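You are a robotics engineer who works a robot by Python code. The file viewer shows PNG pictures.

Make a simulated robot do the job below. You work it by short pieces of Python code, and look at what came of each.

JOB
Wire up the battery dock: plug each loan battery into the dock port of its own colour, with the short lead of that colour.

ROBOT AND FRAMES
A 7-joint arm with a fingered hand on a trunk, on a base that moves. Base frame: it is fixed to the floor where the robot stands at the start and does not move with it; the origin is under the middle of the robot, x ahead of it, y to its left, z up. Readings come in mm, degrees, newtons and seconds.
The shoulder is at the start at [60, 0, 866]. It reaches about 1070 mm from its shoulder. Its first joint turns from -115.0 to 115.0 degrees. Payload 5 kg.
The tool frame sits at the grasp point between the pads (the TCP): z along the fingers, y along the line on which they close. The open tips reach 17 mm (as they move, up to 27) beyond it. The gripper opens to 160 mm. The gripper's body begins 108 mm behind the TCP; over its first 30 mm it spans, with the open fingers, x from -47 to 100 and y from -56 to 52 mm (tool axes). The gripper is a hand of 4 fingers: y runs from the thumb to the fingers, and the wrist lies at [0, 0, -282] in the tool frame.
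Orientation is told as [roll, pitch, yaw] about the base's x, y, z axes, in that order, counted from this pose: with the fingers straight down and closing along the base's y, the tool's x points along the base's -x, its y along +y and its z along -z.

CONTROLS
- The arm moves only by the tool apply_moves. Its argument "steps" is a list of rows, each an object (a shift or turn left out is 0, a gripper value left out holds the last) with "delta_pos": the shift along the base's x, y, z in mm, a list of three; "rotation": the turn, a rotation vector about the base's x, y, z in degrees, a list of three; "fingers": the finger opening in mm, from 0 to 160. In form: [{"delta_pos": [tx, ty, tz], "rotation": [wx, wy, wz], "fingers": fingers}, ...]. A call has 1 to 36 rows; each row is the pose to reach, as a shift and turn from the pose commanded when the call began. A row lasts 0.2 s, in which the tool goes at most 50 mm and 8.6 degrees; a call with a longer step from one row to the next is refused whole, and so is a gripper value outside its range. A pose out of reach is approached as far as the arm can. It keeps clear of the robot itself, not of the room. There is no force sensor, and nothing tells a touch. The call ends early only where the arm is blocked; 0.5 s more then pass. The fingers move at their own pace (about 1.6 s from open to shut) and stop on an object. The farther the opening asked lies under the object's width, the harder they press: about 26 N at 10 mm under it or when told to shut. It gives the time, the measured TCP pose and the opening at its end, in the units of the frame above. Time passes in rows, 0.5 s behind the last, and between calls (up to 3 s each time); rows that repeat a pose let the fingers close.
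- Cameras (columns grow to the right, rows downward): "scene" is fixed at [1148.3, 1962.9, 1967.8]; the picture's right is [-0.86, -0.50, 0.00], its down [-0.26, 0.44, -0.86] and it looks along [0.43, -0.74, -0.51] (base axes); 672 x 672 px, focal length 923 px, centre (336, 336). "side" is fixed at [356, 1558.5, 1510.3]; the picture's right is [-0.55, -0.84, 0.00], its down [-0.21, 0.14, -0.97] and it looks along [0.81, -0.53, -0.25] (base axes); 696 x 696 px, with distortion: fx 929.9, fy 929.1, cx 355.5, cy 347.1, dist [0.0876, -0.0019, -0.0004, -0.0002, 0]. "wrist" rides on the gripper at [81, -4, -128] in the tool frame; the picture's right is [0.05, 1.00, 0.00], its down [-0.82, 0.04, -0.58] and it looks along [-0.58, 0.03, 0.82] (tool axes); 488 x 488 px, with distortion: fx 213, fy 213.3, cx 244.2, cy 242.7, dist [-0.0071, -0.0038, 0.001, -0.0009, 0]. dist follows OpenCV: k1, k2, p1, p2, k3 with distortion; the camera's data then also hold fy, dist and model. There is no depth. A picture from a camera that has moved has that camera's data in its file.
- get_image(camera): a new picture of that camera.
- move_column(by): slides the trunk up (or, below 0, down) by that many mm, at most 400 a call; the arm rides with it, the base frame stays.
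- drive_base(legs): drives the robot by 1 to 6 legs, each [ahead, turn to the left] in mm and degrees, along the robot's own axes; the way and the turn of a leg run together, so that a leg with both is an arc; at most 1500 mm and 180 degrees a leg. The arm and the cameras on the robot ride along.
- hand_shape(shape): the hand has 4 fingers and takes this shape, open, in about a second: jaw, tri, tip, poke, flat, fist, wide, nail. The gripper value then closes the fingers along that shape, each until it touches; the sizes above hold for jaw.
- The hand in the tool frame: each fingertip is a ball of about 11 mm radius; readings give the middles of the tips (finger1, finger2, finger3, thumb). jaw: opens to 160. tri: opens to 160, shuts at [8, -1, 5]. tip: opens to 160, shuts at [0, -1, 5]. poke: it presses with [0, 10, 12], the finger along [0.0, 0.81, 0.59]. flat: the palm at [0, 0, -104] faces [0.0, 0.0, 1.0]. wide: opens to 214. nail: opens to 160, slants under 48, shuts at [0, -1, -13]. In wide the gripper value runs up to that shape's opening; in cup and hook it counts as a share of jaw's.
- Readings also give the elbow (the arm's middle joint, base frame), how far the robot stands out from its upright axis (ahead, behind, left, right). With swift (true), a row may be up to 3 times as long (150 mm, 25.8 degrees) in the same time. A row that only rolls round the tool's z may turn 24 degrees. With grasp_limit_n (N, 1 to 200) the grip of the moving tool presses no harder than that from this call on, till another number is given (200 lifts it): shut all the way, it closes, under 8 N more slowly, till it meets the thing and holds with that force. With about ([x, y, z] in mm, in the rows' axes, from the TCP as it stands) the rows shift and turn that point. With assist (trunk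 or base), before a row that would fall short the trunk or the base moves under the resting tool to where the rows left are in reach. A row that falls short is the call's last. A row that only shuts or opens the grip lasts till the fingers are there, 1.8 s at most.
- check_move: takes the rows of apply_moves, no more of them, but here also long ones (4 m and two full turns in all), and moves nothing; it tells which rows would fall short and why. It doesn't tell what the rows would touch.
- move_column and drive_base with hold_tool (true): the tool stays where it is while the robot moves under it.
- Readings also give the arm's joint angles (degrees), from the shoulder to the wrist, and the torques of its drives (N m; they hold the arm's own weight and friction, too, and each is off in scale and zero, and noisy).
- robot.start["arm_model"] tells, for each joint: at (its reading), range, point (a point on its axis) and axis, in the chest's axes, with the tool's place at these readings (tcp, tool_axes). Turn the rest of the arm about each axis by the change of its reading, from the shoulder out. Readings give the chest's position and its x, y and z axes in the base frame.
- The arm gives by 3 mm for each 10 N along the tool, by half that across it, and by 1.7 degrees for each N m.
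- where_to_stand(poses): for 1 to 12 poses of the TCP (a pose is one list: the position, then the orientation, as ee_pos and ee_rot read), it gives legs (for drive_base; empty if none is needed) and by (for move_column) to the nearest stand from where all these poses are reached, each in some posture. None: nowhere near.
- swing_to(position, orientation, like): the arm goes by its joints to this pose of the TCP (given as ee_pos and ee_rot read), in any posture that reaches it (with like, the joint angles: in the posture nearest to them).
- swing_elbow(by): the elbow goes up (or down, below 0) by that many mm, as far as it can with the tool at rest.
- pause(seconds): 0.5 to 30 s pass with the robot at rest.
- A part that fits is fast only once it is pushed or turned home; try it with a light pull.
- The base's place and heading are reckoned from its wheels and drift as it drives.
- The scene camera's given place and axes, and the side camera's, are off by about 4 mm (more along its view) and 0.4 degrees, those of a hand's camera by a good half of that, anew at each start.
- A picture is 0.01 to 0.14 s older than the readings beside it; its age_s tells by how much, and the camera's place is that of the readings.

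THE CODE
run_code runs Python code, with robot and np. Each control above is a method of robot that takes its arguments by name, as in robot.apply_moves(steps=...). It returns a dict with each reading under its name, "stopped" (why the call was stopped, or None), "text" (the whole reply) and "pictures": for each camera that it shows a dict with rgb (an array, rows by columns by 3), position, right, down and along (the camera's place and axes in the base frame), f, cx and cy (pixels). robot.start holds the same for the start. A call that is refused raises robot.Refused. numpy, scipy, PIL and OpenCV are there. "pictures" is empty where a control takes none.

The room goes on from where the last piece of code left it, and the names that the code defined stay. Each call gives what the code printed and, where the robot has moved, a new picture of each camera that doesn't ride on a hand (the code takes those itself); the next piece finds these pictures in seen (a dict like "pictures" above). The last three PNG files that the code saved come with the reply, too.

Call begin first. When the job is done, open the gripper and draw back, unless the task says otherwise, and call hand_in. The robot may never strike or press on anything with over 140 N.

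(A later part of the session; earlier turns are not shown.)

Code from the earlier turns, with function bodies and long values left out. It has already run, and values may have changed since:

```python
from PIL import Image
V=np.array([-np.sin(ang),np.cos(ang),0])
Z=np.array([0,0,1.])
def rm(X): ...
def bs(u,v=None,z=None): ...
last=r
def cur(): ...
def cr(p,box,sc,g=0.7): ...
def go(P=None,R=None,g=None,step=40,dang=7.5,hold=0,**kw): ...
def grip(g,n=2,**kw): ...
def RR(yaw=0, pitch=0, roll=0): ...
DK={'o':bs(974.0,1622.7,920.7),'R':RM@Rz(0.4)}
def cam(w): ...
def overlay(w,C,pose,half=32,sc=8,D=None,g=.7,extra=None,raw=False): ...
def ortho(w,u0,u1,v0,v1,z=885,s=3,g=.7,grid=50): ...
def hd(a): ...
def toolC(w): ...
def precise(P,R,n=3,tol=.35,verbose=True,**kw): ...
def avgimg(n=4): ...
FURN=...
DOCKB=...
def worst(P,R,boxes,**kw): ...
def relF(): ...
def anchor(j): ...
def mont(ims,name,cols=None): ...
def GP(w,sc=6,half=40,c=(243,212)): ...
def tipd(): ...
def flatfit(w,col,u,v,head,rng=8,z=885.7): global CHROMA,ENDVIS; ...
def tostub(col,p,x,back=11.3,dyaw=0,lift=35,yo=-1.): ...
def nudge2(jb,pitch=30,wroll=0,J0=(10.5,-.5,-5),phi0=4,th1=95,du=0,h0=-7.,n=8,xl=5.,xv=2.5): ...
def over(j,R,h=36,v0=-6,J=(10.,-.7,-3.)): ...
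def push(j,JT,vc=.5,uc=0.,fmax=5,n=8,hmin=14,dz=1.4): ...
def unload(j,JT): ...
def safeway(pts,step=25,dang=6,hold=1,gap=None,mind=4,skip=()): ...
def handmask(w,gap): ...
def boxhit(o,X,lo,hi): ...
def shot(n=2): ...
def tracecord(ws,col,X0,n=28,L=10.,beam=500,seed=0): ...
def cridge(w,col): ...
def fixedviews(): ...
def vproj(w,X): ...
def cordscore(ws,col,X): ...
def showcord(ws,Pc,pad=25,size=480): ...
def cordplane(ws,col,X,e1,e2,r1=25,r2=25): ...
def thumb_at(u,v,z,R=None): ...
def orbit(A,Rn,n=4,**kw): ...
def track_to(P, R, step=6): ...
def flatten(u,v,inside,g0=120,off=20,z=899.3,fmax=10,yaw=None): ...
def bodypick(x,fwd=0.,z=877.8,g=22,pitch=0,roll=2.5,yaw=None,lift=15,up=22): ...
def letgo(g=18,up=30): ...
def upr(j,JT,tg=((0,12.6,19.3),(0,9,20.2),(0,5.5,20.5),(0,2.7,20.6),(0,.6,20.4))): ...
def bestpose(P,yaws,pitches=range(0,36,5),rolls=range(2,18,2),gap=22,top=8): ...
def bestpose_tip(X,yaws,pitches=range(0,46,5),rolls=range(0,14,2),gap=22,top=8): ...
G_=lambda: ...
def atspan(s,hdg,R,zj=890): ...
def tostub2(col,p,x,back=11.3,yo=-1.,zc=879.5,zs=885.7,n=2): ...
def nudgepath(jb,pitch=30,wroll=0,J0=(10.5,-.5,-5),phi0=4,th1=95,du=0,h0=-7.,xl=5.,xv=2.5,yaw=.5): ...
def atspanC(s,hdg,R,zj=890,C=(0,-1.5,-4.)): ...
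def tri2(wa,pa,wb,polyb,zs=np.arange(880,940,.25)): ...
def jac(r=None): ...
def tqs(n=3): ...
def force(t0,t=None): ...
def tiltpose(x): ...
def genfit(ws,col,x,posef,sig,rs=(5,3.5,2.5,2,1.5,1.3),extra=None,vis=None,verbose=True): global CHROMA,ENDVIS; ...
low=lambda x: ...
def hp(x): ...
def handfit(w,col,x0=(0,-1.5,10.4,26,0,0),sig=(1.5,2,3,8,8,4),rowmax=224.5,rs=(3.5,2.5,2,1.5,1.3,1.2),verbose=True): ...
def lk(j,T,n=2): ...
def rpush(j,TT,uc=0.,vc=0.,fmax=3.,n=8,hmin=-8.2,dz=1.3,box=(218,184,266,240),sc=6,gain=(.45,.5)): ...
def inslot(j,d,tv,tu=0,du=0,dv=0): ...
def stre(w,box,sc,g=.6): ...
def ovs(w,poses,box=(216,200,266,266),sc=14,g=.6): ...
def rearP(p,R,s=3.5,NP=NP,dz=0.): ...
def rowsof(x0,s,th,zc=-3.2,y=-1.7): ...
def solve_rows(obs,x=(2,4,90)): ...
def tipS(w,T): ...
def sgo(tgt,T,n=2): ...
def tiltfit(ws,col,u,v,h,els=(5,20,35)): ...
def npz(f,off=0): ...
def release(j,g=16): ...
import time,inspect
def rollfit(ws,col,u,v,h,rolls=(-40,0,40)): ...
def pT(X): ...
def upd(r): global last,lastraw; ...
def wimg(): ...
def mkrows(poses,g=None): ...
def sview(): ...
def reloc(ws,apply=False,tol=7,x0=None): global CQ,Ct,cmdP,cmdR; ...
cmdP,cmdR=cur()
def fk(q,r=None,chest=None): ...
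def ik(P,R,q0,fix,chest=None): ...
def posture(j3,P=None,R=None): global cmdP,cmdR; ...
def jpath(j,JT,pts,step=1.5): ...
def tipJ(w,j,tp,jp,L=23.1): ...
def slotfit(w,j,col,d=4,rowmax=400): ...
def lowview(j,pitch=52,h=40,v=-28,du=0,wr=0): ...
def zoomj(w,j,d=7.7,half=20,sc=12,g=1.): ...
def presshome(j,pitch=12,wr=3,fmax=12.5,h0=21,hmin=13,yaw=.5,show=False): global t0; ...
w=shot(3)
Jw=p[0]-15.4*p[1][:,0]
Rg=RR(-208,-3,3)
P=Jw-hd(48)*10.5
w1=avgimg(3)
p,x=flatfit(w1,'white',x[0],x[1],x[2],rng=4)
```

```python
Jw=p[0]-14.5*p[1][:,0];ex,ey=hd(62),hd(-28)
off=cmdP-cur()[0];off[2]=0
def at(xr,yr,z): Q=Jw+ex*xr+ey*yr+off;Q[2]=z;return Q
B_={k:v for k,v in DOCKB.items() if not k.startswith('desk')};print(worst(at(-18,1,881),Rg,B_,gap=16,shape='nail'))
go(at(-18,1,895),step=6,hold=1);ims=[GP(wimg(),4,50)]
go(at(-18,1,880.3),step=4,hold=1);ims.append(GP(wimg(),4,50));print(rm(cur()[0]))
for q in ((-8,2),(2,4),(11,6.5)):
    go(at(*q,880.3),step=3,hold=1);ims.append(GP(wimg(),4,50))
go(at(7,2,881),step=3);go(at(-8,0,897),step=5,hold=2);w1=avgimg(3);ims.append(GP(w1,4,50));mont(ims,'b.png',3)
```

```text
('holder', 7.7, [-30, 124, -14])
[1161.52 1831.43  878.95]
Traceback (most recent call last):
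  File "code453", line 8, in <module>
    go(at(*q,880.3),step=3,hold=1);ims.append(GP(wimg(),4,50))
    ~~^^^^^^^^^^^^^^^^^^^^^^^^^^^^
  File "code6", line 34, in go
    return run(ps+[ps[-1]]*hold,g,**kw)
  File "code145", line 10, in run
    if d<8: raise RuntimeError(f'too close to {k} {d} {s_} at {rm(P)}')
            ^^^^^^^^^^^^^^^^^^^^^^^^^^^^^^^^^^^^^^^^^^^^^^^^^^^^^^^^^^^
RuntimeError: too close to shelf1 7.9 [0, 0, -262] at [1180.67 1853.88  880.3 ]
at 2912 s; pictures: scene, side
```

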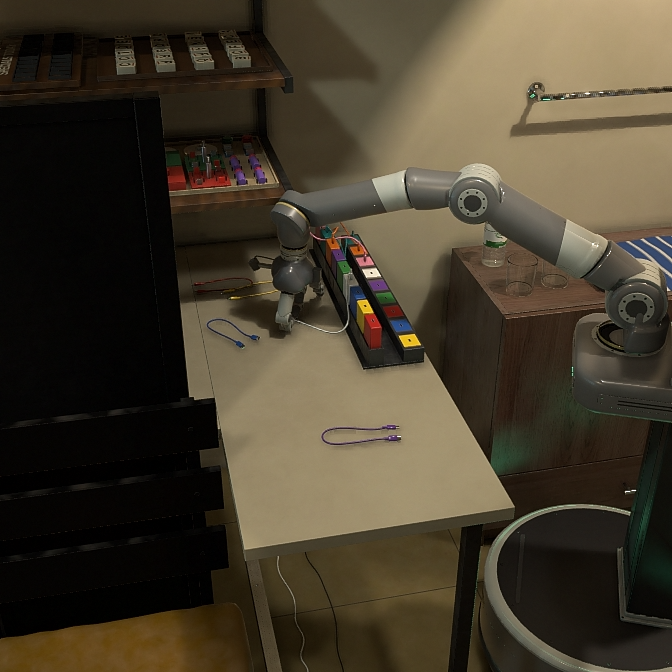

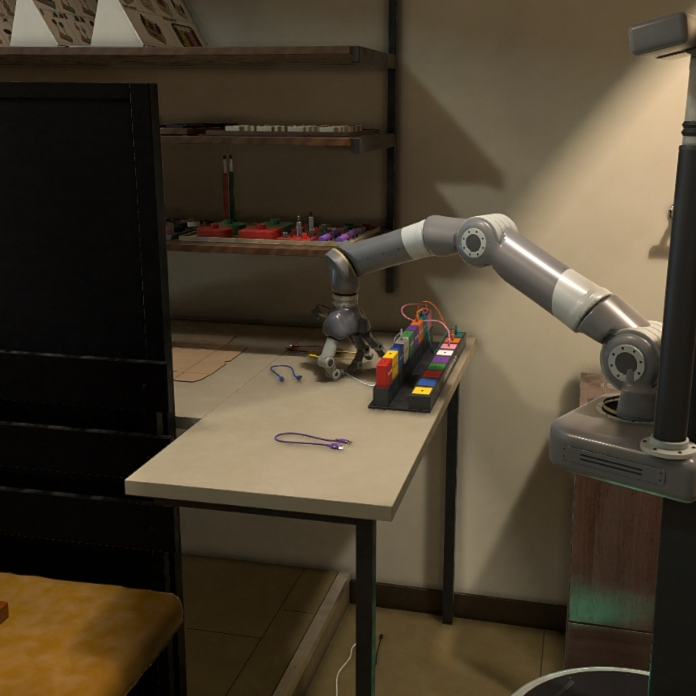

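```python
ims.append(GP(wimg(),4,50));print(rm(cur()[0]),rm(cur()[0]-cmdP))
go(cmdP-ex*4+Z*1,step=3);go(at(-8,0,897),step=5,hold=2);w1=avgimg(3);ims.append(GP(w1,4,50));mont(ims,'b.png',3)
```

```text
[1175.58 1846.89  879.35] [ 1.35 -0.22 -0.95]
at 2915 s; pictures: scene, side, b.png
```

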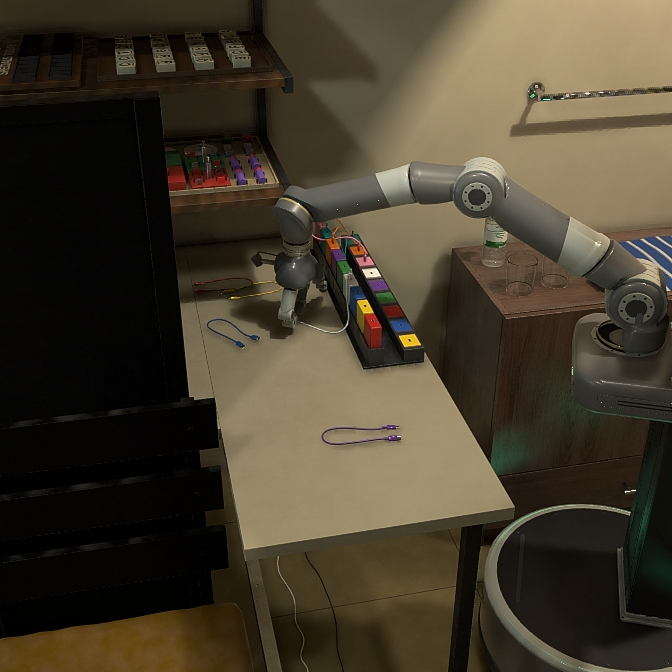

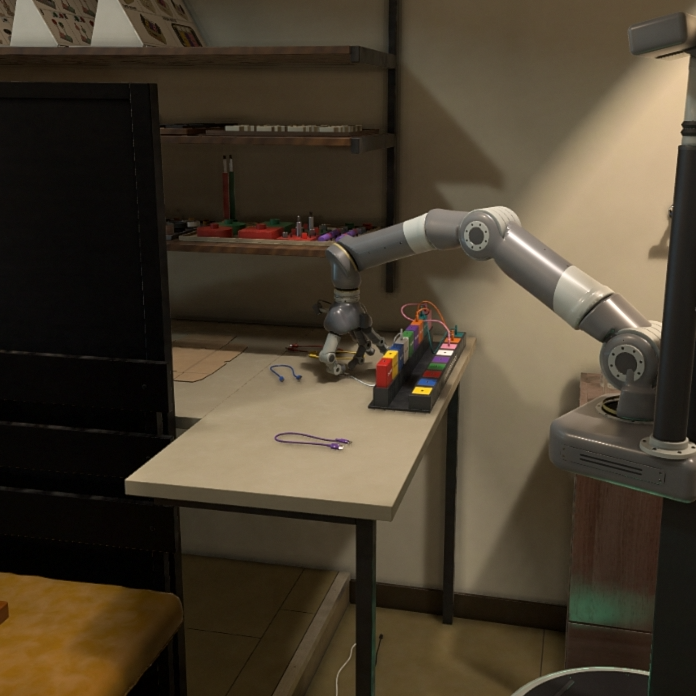

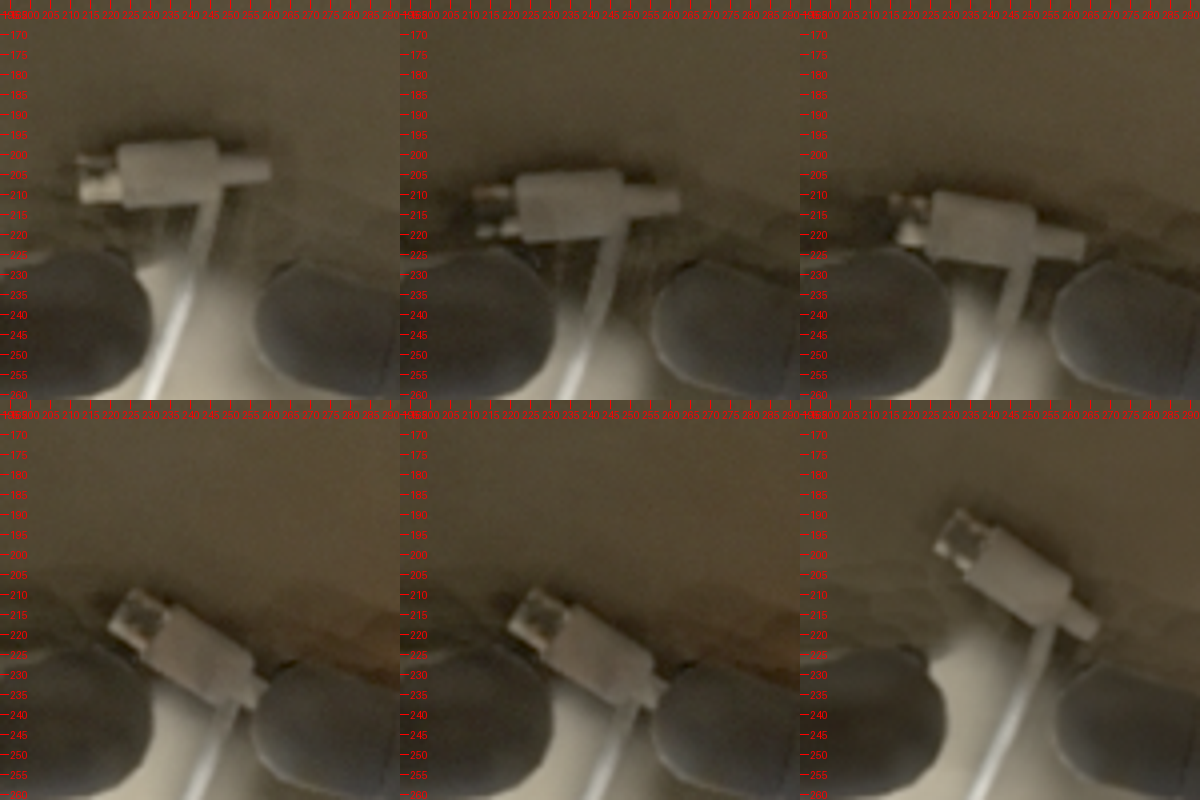

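```python
p,x=flatfit(w1,'white',1174,1856,118,rng=6)
Rb=RR(x[2]-270,0,4)
safeway([(cmdP+Z*35,cmdR),(bs(x[0],x[1],925),Rb)],step=10,dang=6,hold=2)
w1=avgimg(3);p,x=flatfit(w1,'white',x[0],x[1],x[2],rng=3)
def bodygrab(col,p,x,fwd=3.,g=20,roll=4,N=5,z=878.3):
    R=RR(x[2]-270,0,roll);M=bs(x[0],x[1],885.7)+hd(x[2])*fwd;P=M-R@np.array([0,-1.2,-6.])
    off=cmdP-cur()[0];off[2]=0
    Q=P+off;Q[2]=895;go(Q,R,g=g,step=6,hold=1);w=avgimg(2);ims=[GP(w,4,50)]
    e=P-toolC(w)[0];e[2]=0;Q=cmdP+e*.8;Q[2]=z;go(Q,step=4,hold=1);ims.append(GP(wimg(),4,50))
    return ims
ims=bodygrab('white',p,x,fwd=3);mont([overlay(w1,cam(w1),p,half=40,sc=5,g=.8)]+ims,'b.png')
```

```text
coarse 0.94 [1176.88 1854.69  885.7 ] 118.0
flat [1175.7  1854.62  117.85] 64.5
min dock ('holder', 17.1, [-30, 124, -14]) [1166.01 1840.16  905.75] furn ('shelf1', 8.8, [0, 0, -235]) [1175.7  1854.62  925.  ]
coarse 0.78 [1174.87 1858.13  885.7 ] 117.85447219100959
flat [1175.8  1853.59  116.62] 48.1
at 2921 s; pictures: scene, side, b.png
```

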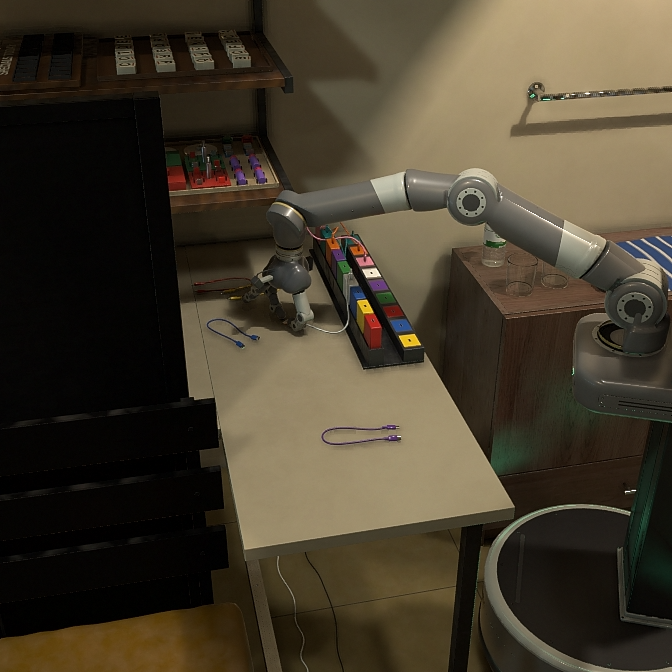

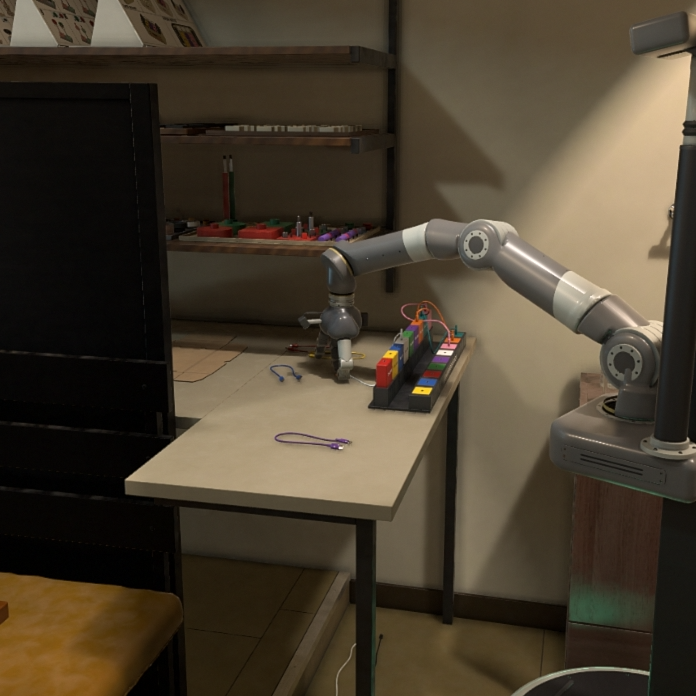

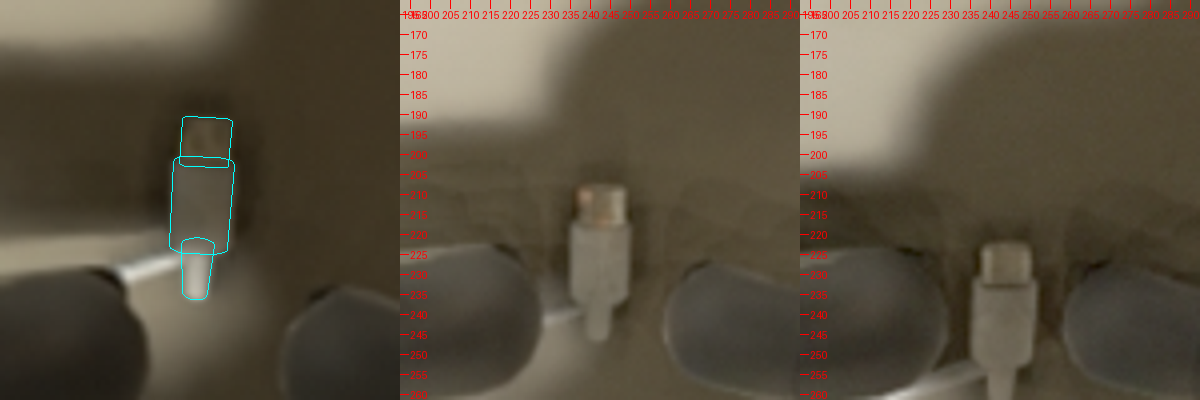

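```python
grip(4,4,grasp_limit_n=5);ims=[GP(wimg(),4,50)];print(tipd(),last['fingertips'])
go(cmdP+Z*18,step=5,hold=1);ims.append(GP(wimg(),4,50))
safeway([(bs(1110,1868,899),RR(-146,0,5)),(bs(1050,1858,899),RR(-134,0,5)),(bs(991,1826,897),RR(-123,0,5))],step=8,dang=3,hold=2)
w=avgimg(2);ims.append(GP(w,4,50));mont(ims+[cr(w,(44,100,444,400),1.33)],'b.png')
```

```text
27.3 [[29.5, 107.7, -1.0], [-0.5, 10.8, -12.5], [-30.4, 108.9, -3.2], [-0.1, -16.5, -14.9]]
min dock ('holder', 33.6, [0, -61, -47]) [ 991. 1826.  897.] furn ('shelf1', 15.9, [0, 0, -235]) [1169.59 1859.23  896.6 ]
at 2930 s; pictures: scene, side, b.png
```

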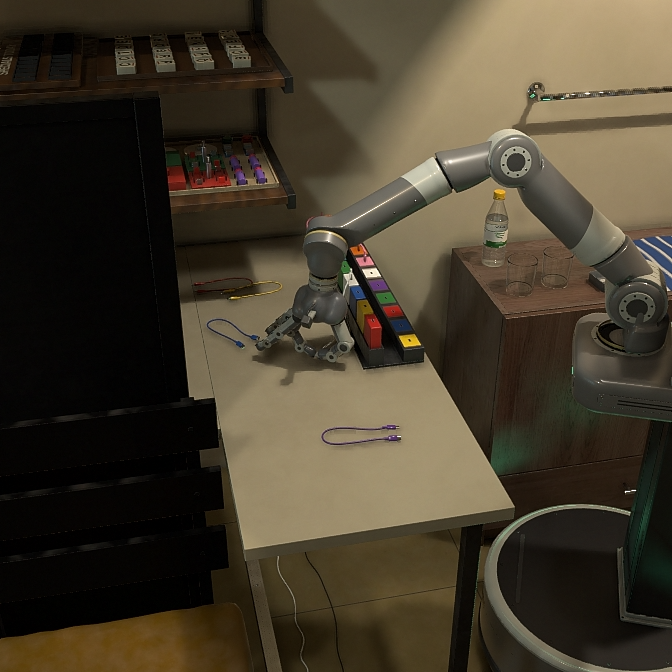

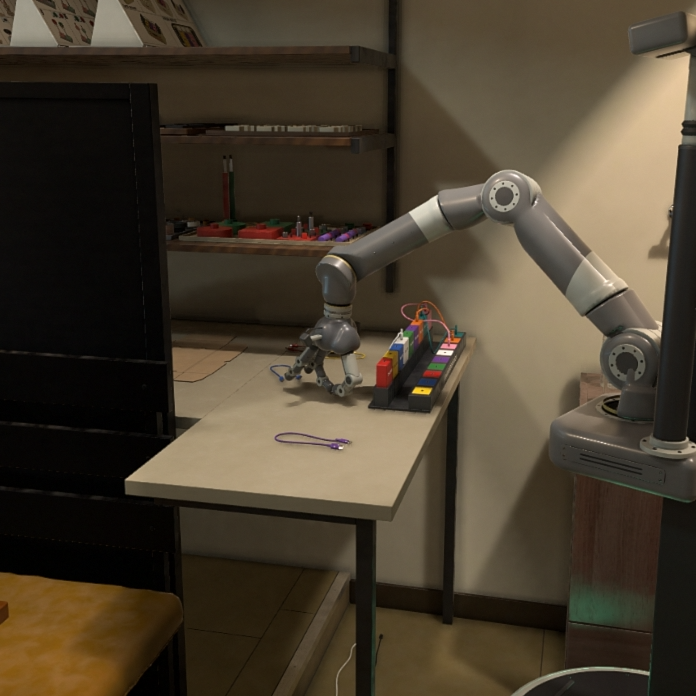

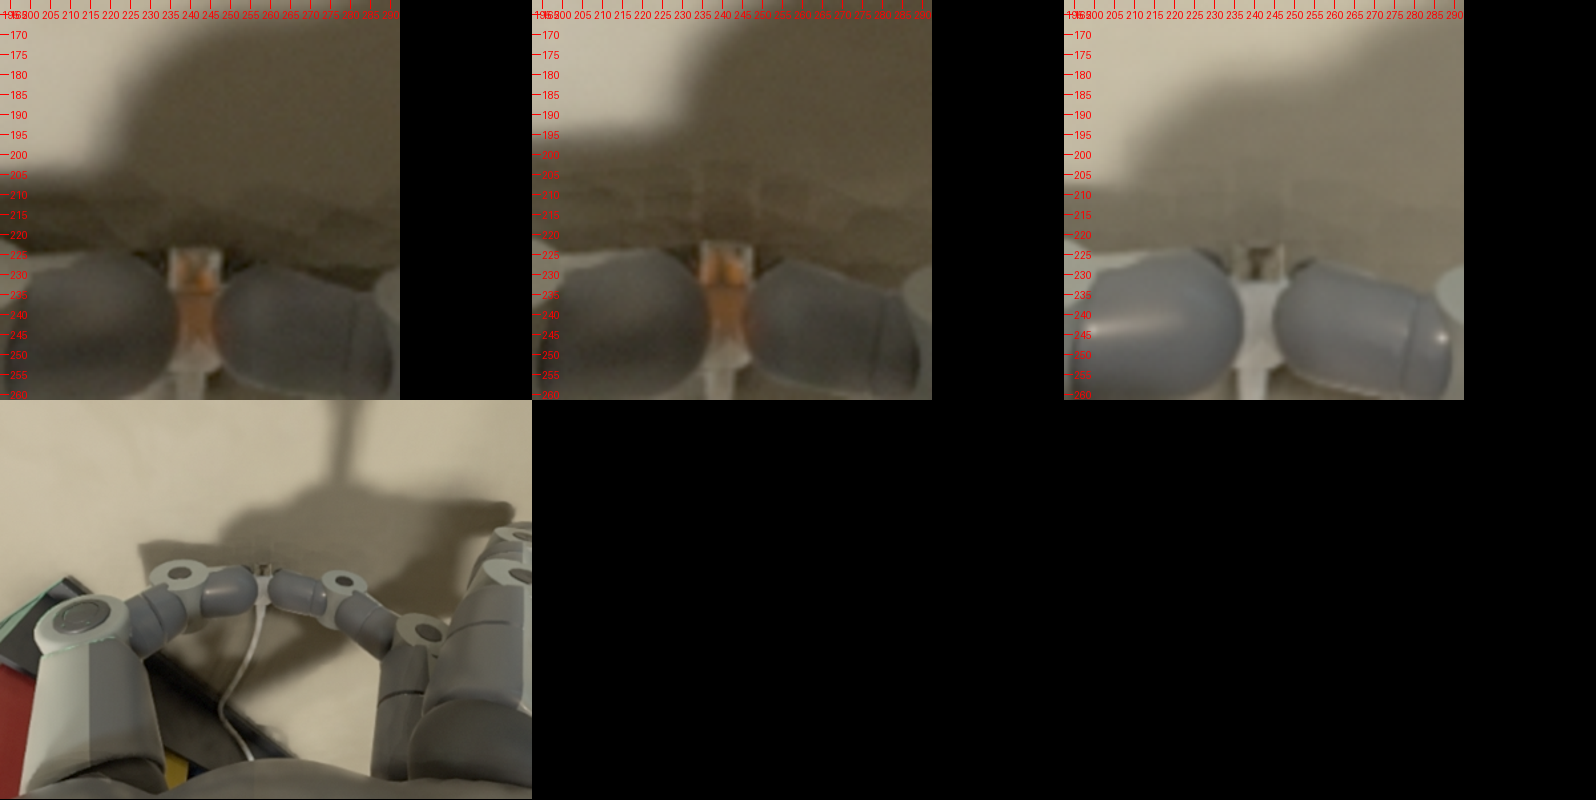

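```python
go(cmdP,RR(-123,0,9),dang=2);Q=cmdP.copy();Q[2]=880.2;go(Q,step=3,hold=1);print(rm(cur()[0]))
grip(16,5,grasp_limit_n=200)
go(cmdP+Z*16,step=5);go(cmdP-hd(147)*17+Z*2,RR(-123,0,3),step=6,dang=3,hold=2)
w1=avgimg(3);p,x=flatfit(w1,'white',993,1825,147,rng=6)
mont([overlay(w1,cam(w1),p,half=45,sc=7,g=.8,raw=True),overlay(w1,cam(w1),p,half=45,sc=7,g=.8),cr(w1,(44,100,444,400),1.5)],'b.png')
```

```text
[ 991.13 1825.78  881.25]
coarse 1.0 [ 996.71 1820.18  885.7 ] 137.0
flat [ 995.79 1819.92  141.94] 54.7
at 2937 s; pictures: scene, side, b.png
```

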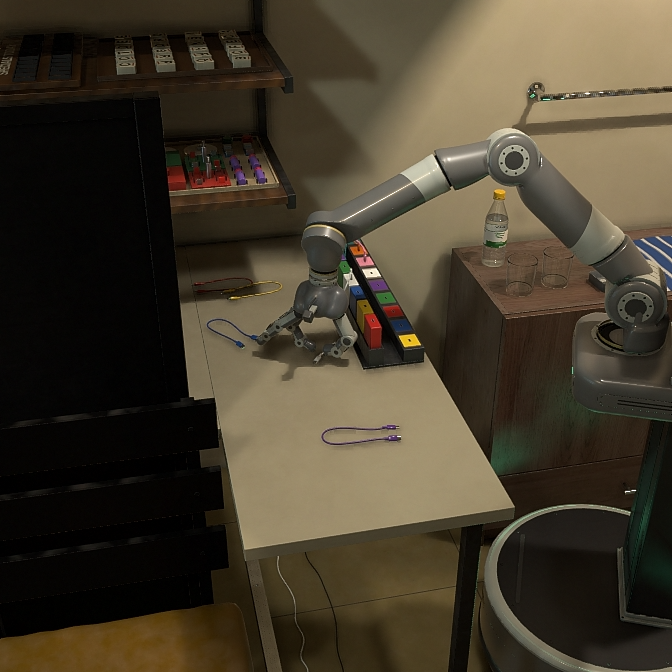

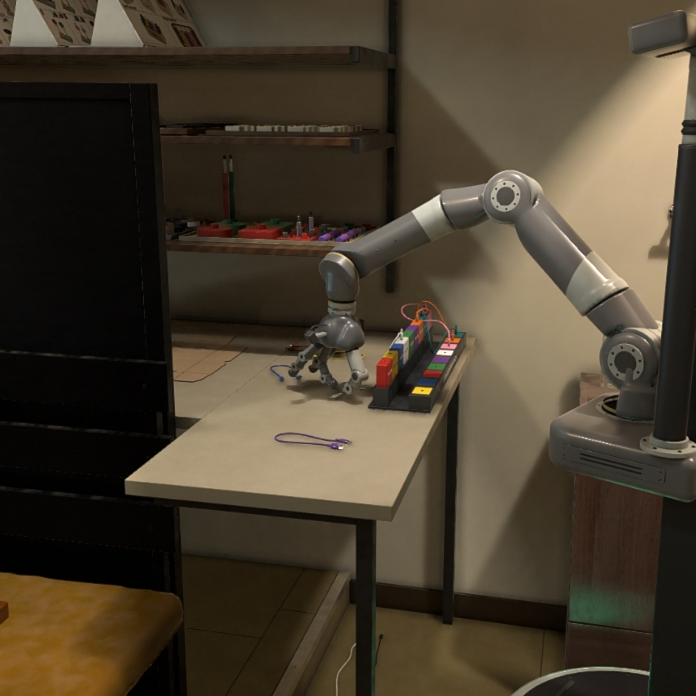

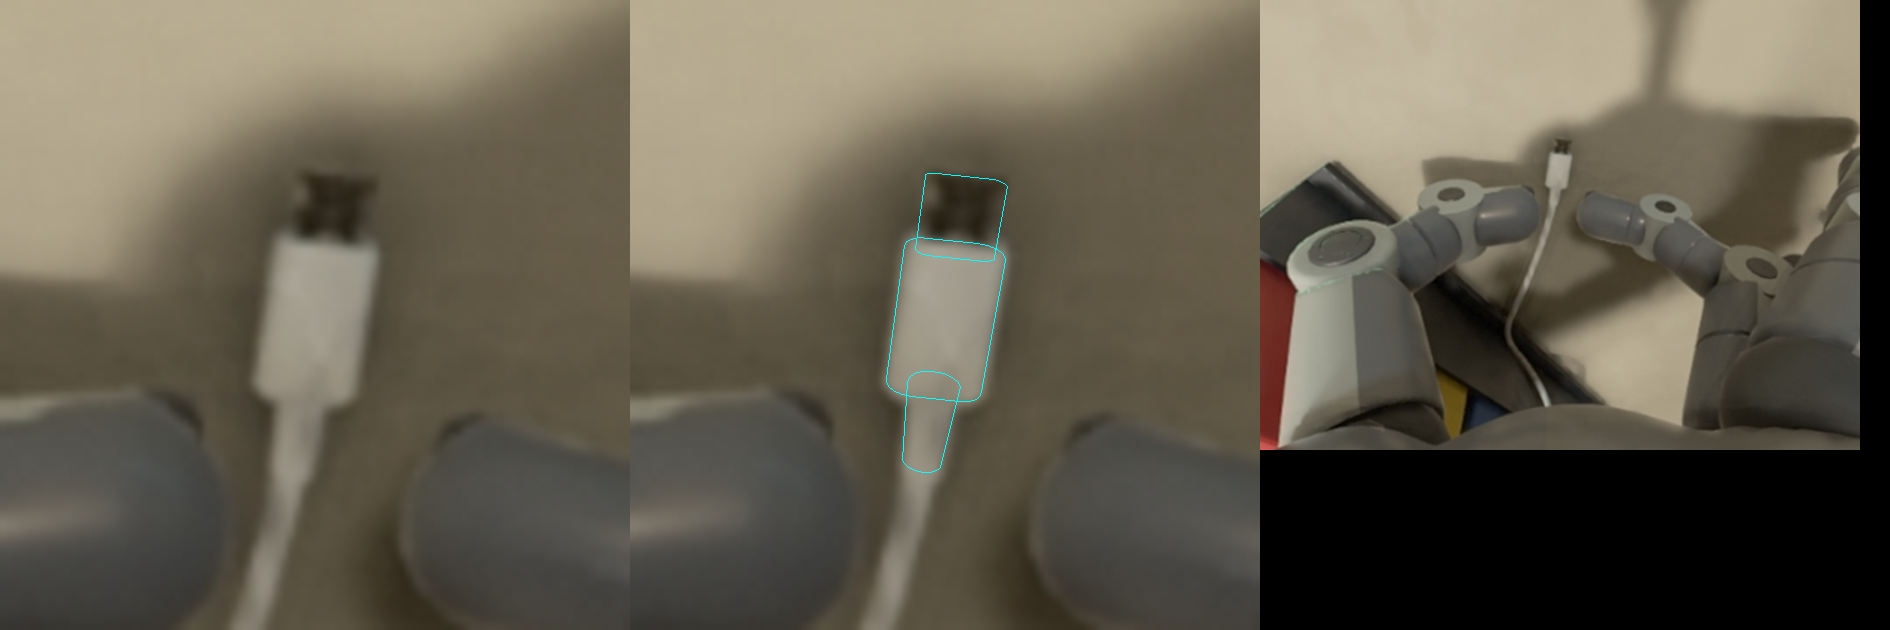

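```python
def stubpose(pg,xg,back=10.8,roll=3,zo=-5.6,dyaw=0):
    J=pg[0]-15.4*pg[1][:,0];R=RR(xg[3]-270+dyaw,max(xg[4],0)*.8,roll);return J-R@np.array([back,-1.0,zo]),R
def approach(P,R,dz=0,step=3):
    off=cmdP-cur()[0];go(P+off+Z*dz,R,step=step,dang=3,hold=2);return avgimg(3)
P,R=stubpose(p,[0,0,0,x[2],0],dyaw=-3);w2=approach(P,R,7)
pg,xg=tiltfit([w1,w2],'white',x[0],x[1],x[2],els=(0,10))
mont([overlay(w1,cam(w1),pg,half=35,sc=8,g=.8),overlay(w2,cam(w2),pg,half=35,sc=8,g=.8),overlay(w2,cam(w2),pg,half=35,sc=8,g=.8,raw=True)],'b.png')
```

```text
fit [ 996.62 1820.13  884.26  140.17    7.2    14.51] 93.7
fit [ 996.76 1820.06  883.75  140.17    8.83    1.57] 90.0
at 2939 s; pictures: scene, side, b.png
```

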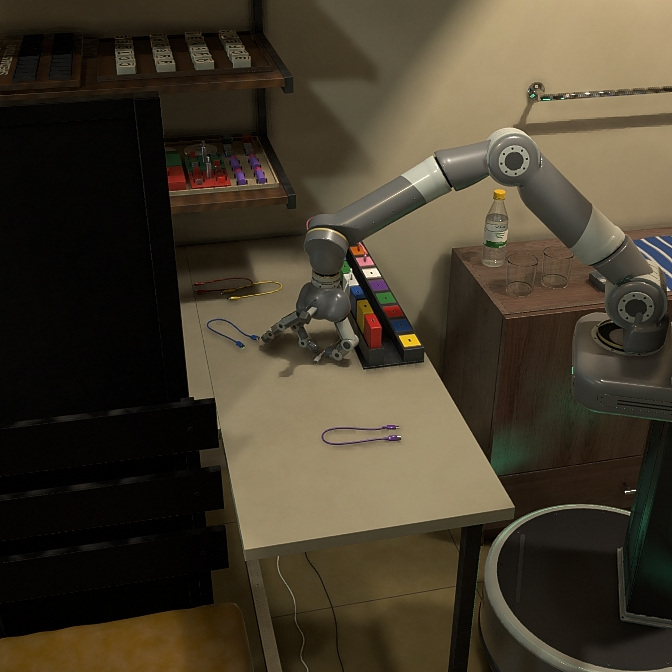

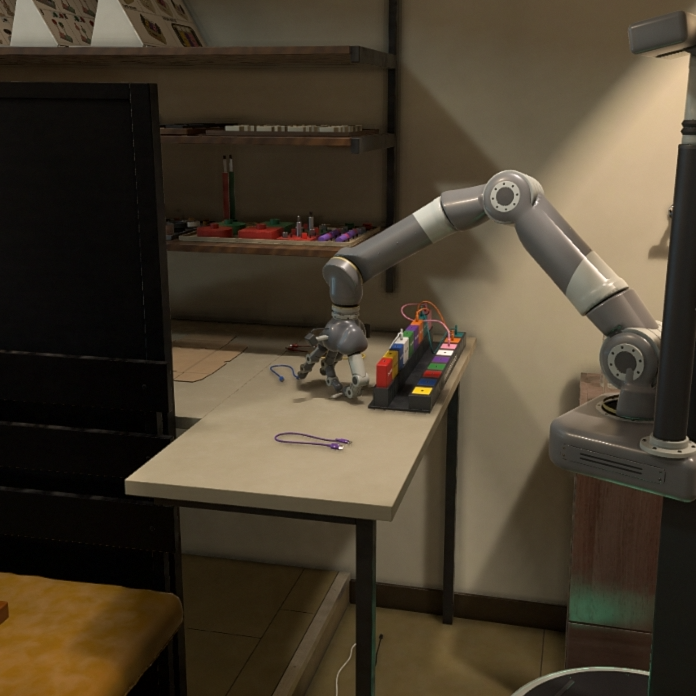

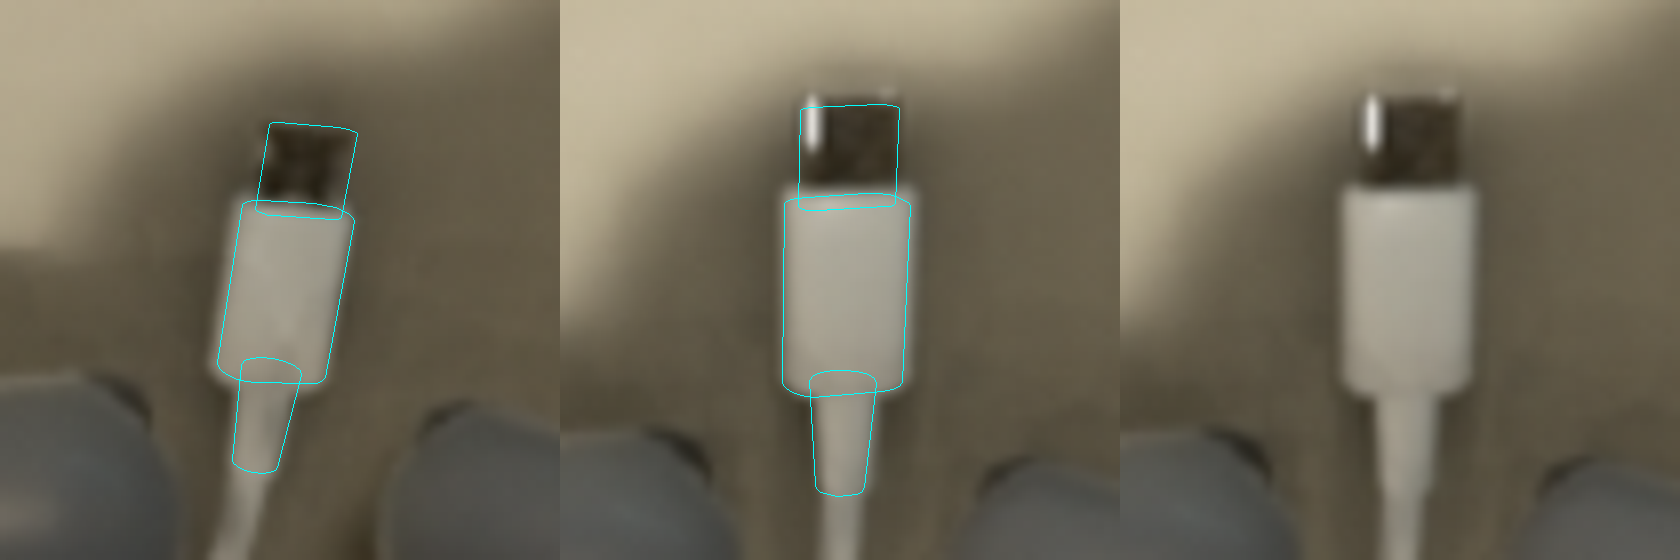

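```python
p,x=flatfit(w2,'white',x[0],x[1],x[2],rng=3)
ims=tostub('white',p,x,back=10.6,lift=30);print(tipd());mont(ims,'b.png')
```

```text
coarse 1.0 [ 996.47 1820.65  885.7 ] 136.94111220340253
flat [ 995.71 1821.    141.25] 68.4
coarse 1.0 [ 997.12 1821.05  885.7 ] 136.25128758844255
flat [ 995.98 1820.38  142.16] 67.3
joint in tool [ 8.89 -0.6   0.07]
coarse 1.0 [ 997.4  1820.43  885.7 ] 137.15599305457744
flat [ 995.89 1820.83  141.82] 67.5
joint in tool [10.15  0.64 -7.33]
shut 19.8 [1010.29 1811.01  878.05]
19.4
at 2944 s; pictures: scene, side, b.png
```

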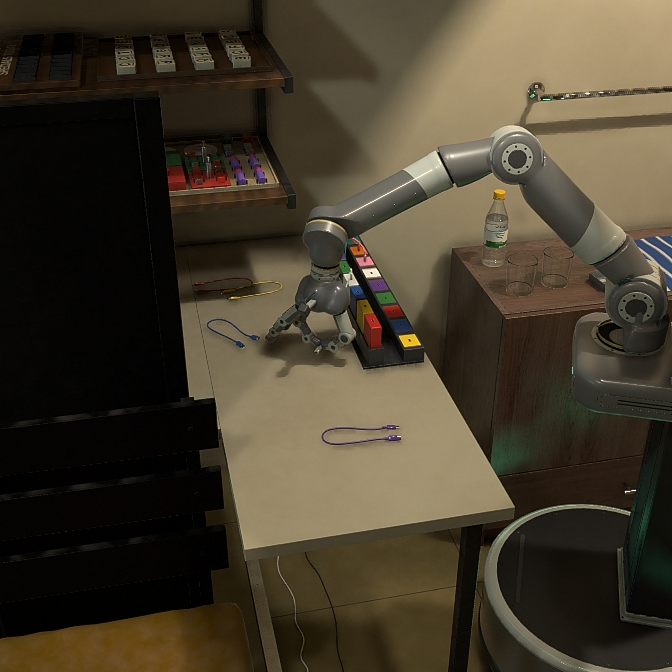

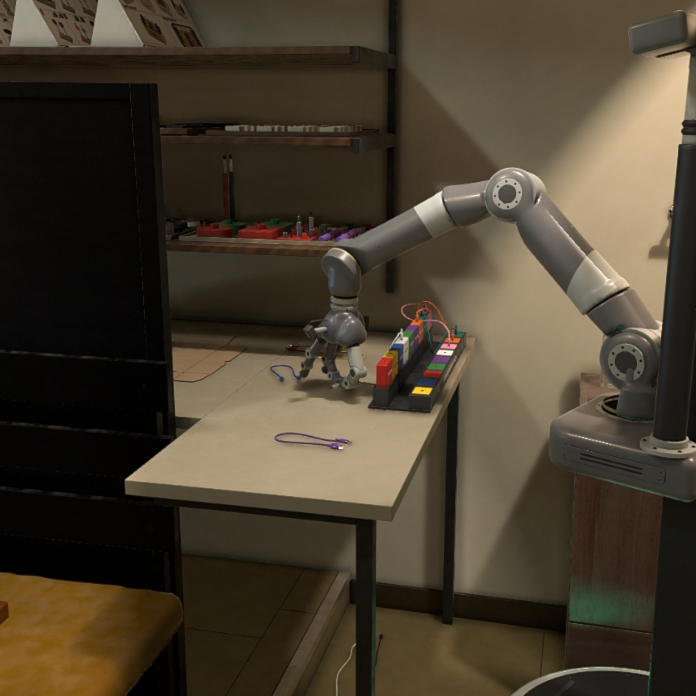

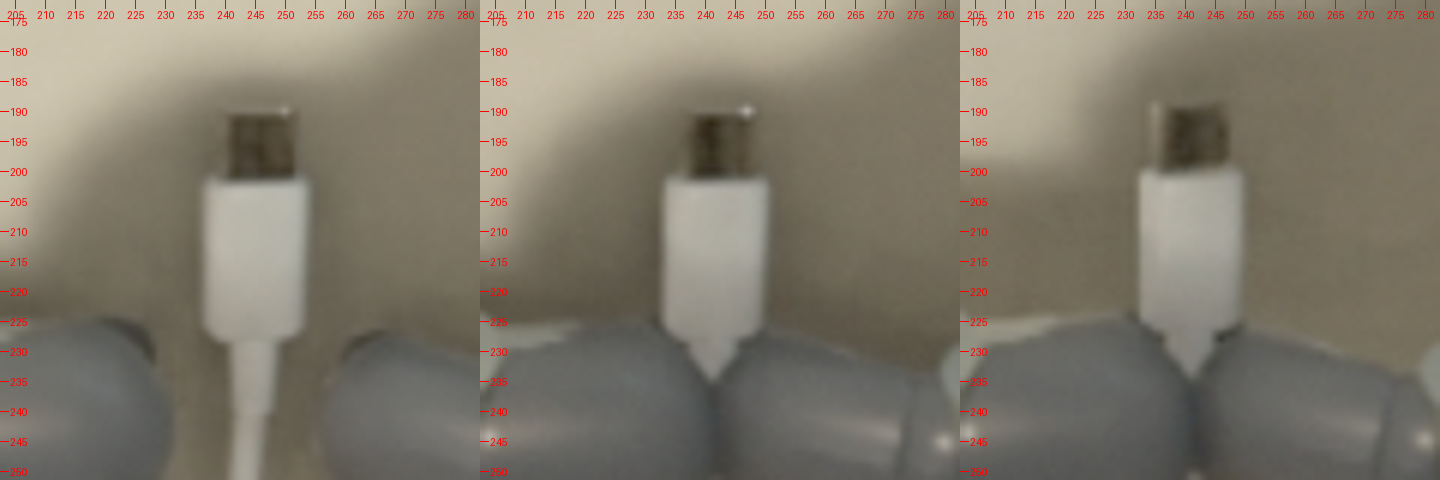

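```python
An=anchor(12);Rn,npose,th0,th1=nudgepath(9,30,0,J0=(9.3,-.5,-5.5));P0=npose(th0,0,4)
ims=[]
for pts in ([(bs(1025,1800,1000),cmdR),(bs(1025,1790,1045),RR(-95,0,3))],[(bs(1015,1775,1050),RR(-45,12,2))],[(bs(990,1770,1040),Rn),(P0+Z*25+V*8,Rn)]):
    safeway(pts,step=12,dang=5,hold=1);ims.append(GP(wimg(),6,34));print(tipd(),np.linalg.norm(cur()[0]-An),last['joint angles'])
w=avgimg(2);mont(ims+[cr(w,(0,0,488,488),1)],'b.png')
```

```text
min dock ('bats', 22.1, [0, -61, -47]) [1015.83 1806.5   942.38] furn ('shelf1', 141.4, [-52, 0, -137]) [1025. 1790. 1045.]
19.4 173.74444285192226 [9.7, 31.6, 24.7, 74.3, -38.0, 87.4, -30.9]
min dock ('bats', 68.6, [0, -33, -13]) [1022.27 1785.91 1046.36] furn ('shelf1', 143.6, [-52, 0, -137]) [1024.09 1788.64 1045.45]
19.4 176.79430140159644 [15.9, 23.6, 33.0, 88.2, -39.8, 72.6, -69.1]
min dock ('bats', 39.3, [0, -33, -13]) [ 971.63 1760.68 1011.49] furn ('shelf1', 179.5, [-20, -26, -125]) [1012.5 1774.5 1049. ]
19.4 205.6676461978085 [40.3, 15.7, 52.6, 113.8, -15.7, 32.2, -109.8]
at 2955 s; pictures: scene, side, b.png
```

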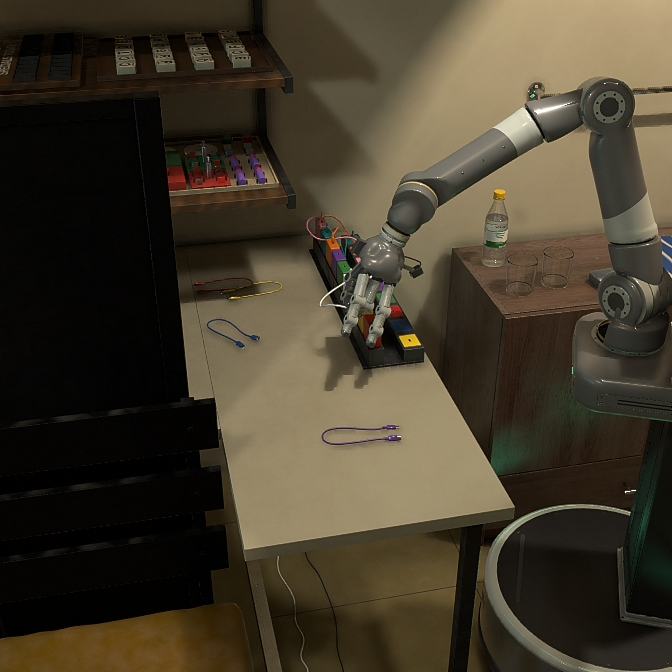

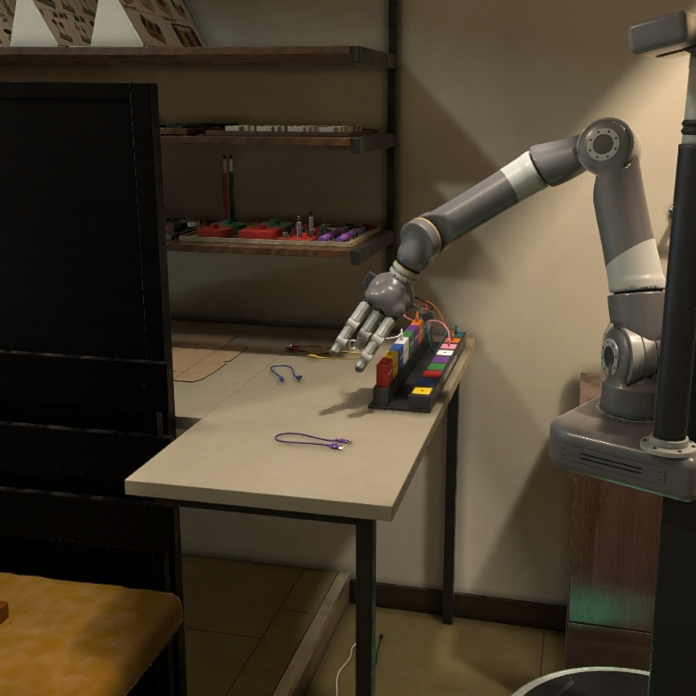

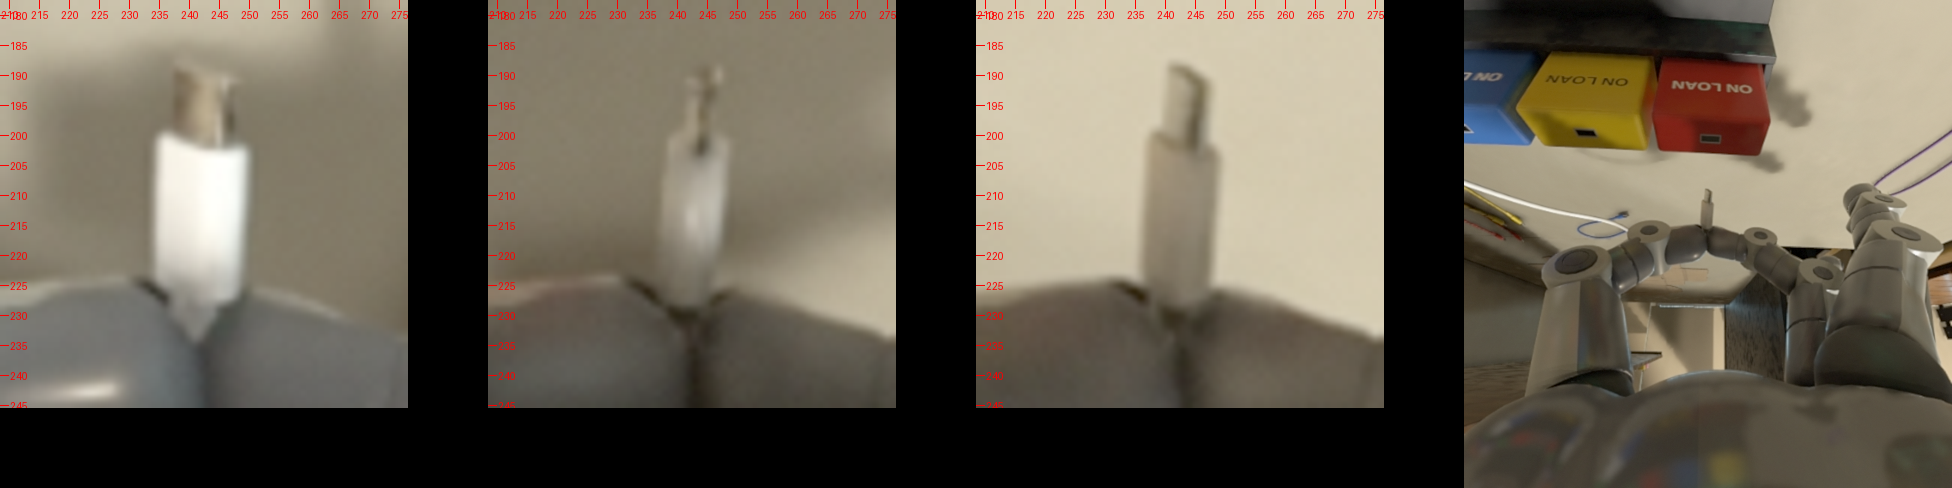

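```python
go(P0,Rn,step=6,hold=1);w=precise(P0,Rn,n=2,tol=.6);noff=cmdP-P0
t0=tqs(3);ims=[GP(w,6,26,(243,209))]
for f in np.linspace(0,1,9):
    go(npz(f,0),step=2,hold=1);F=force(t0);print(round(f,2),F,tipd());ims.append(GP(wimg(),6,26,(243,209)))
    if np.linalg.norm(F)>3.5: break
mont(ims,'b.png',5)
```

```text
prec (0, 2) [0.54 0.31 2.22] [ 0.02 -0.39  0.17]
 prec (0, 3) [-0.55 -1.33  1.35] [ 0.23  0.09 -0.39]
0.0 [-0.11  0.5  -0.95] 19.4
0.12 [-0.34 -0.16 -0.73] 19.4
0.25 [ 0.07  0.74 -2.1 ] 21.1
0.38 [-0.31  0.54 -1.7 ] 21.1
0.5 [-0.06  1.85 -3.28] 21.1
at 2962 s; pictures: scene, side, b.png
```

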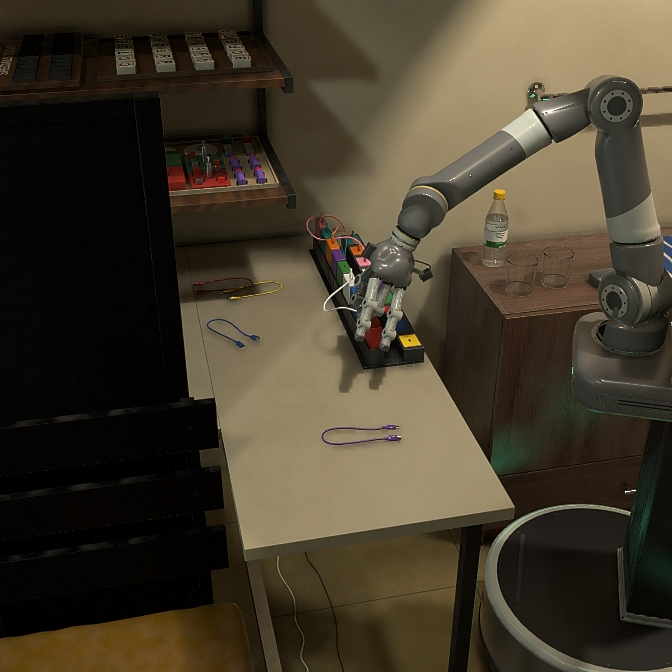

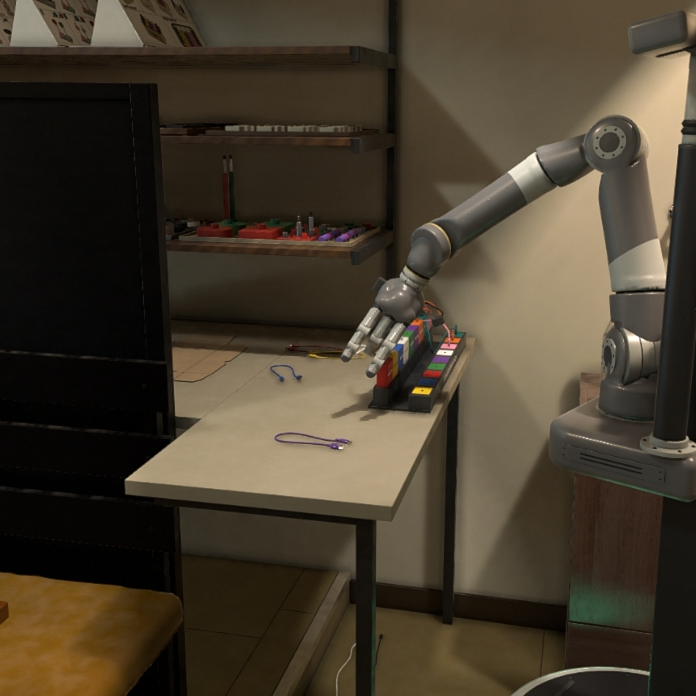

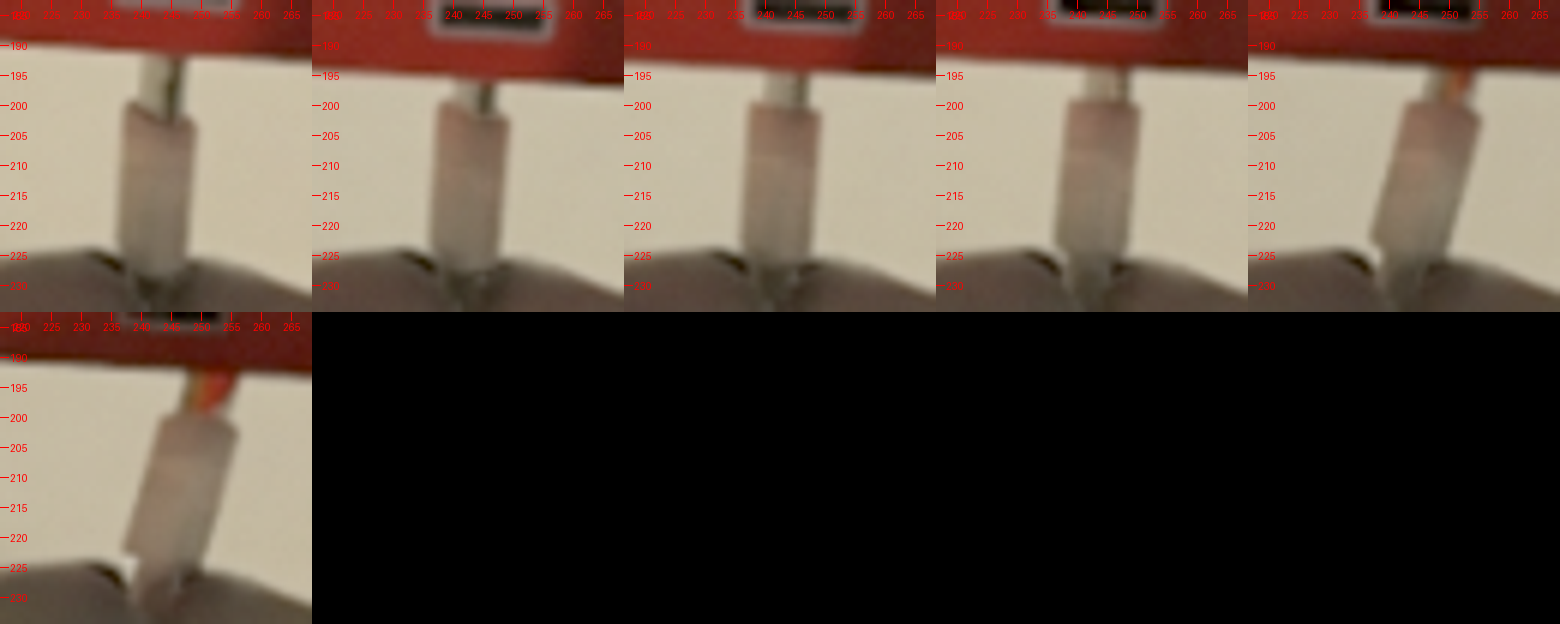

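```python
ims=[];Uv=DK['R'][:,0]
for f,o,du in ((.5,0,-3),(.62,0,-4),(.75,0,-4),(.87,0,-4),(1,0,-4)):
    go(npz(f,o)+Uv*du,step=2,hold=1);F=force(t0);print(round(f,2),F,tipd(),rm(cur()[0]-cmdP));ims.append(GP(wimg(),6,26,(243,209)))
    if np.linalg.norm(cur()[0]-cmdP)>5: break
mont(ims,'b.png',5)
```

```text
0.5 [-0.12  1.66 -2.95] 21.1 [ 0.29 -0.07 -2.9 ]
0.62 [ 0.23  1.45 -3.37] 21.1 [-0.81 -0.29 -2.2 ]
0.75 [ 0.41  2.34 -4.47] 21.1 [ 1.58 -0.88 -3.23]
0.87 [ 0.31  2.39 -4.49] 21.1 [ 0.48  0.75 -4.07]
1 [ 0.23  1.32 -3.97] 21.1 [ 0.1   0.22 -4.06]
at 2966 s; pictures: scene, side, b.png
```

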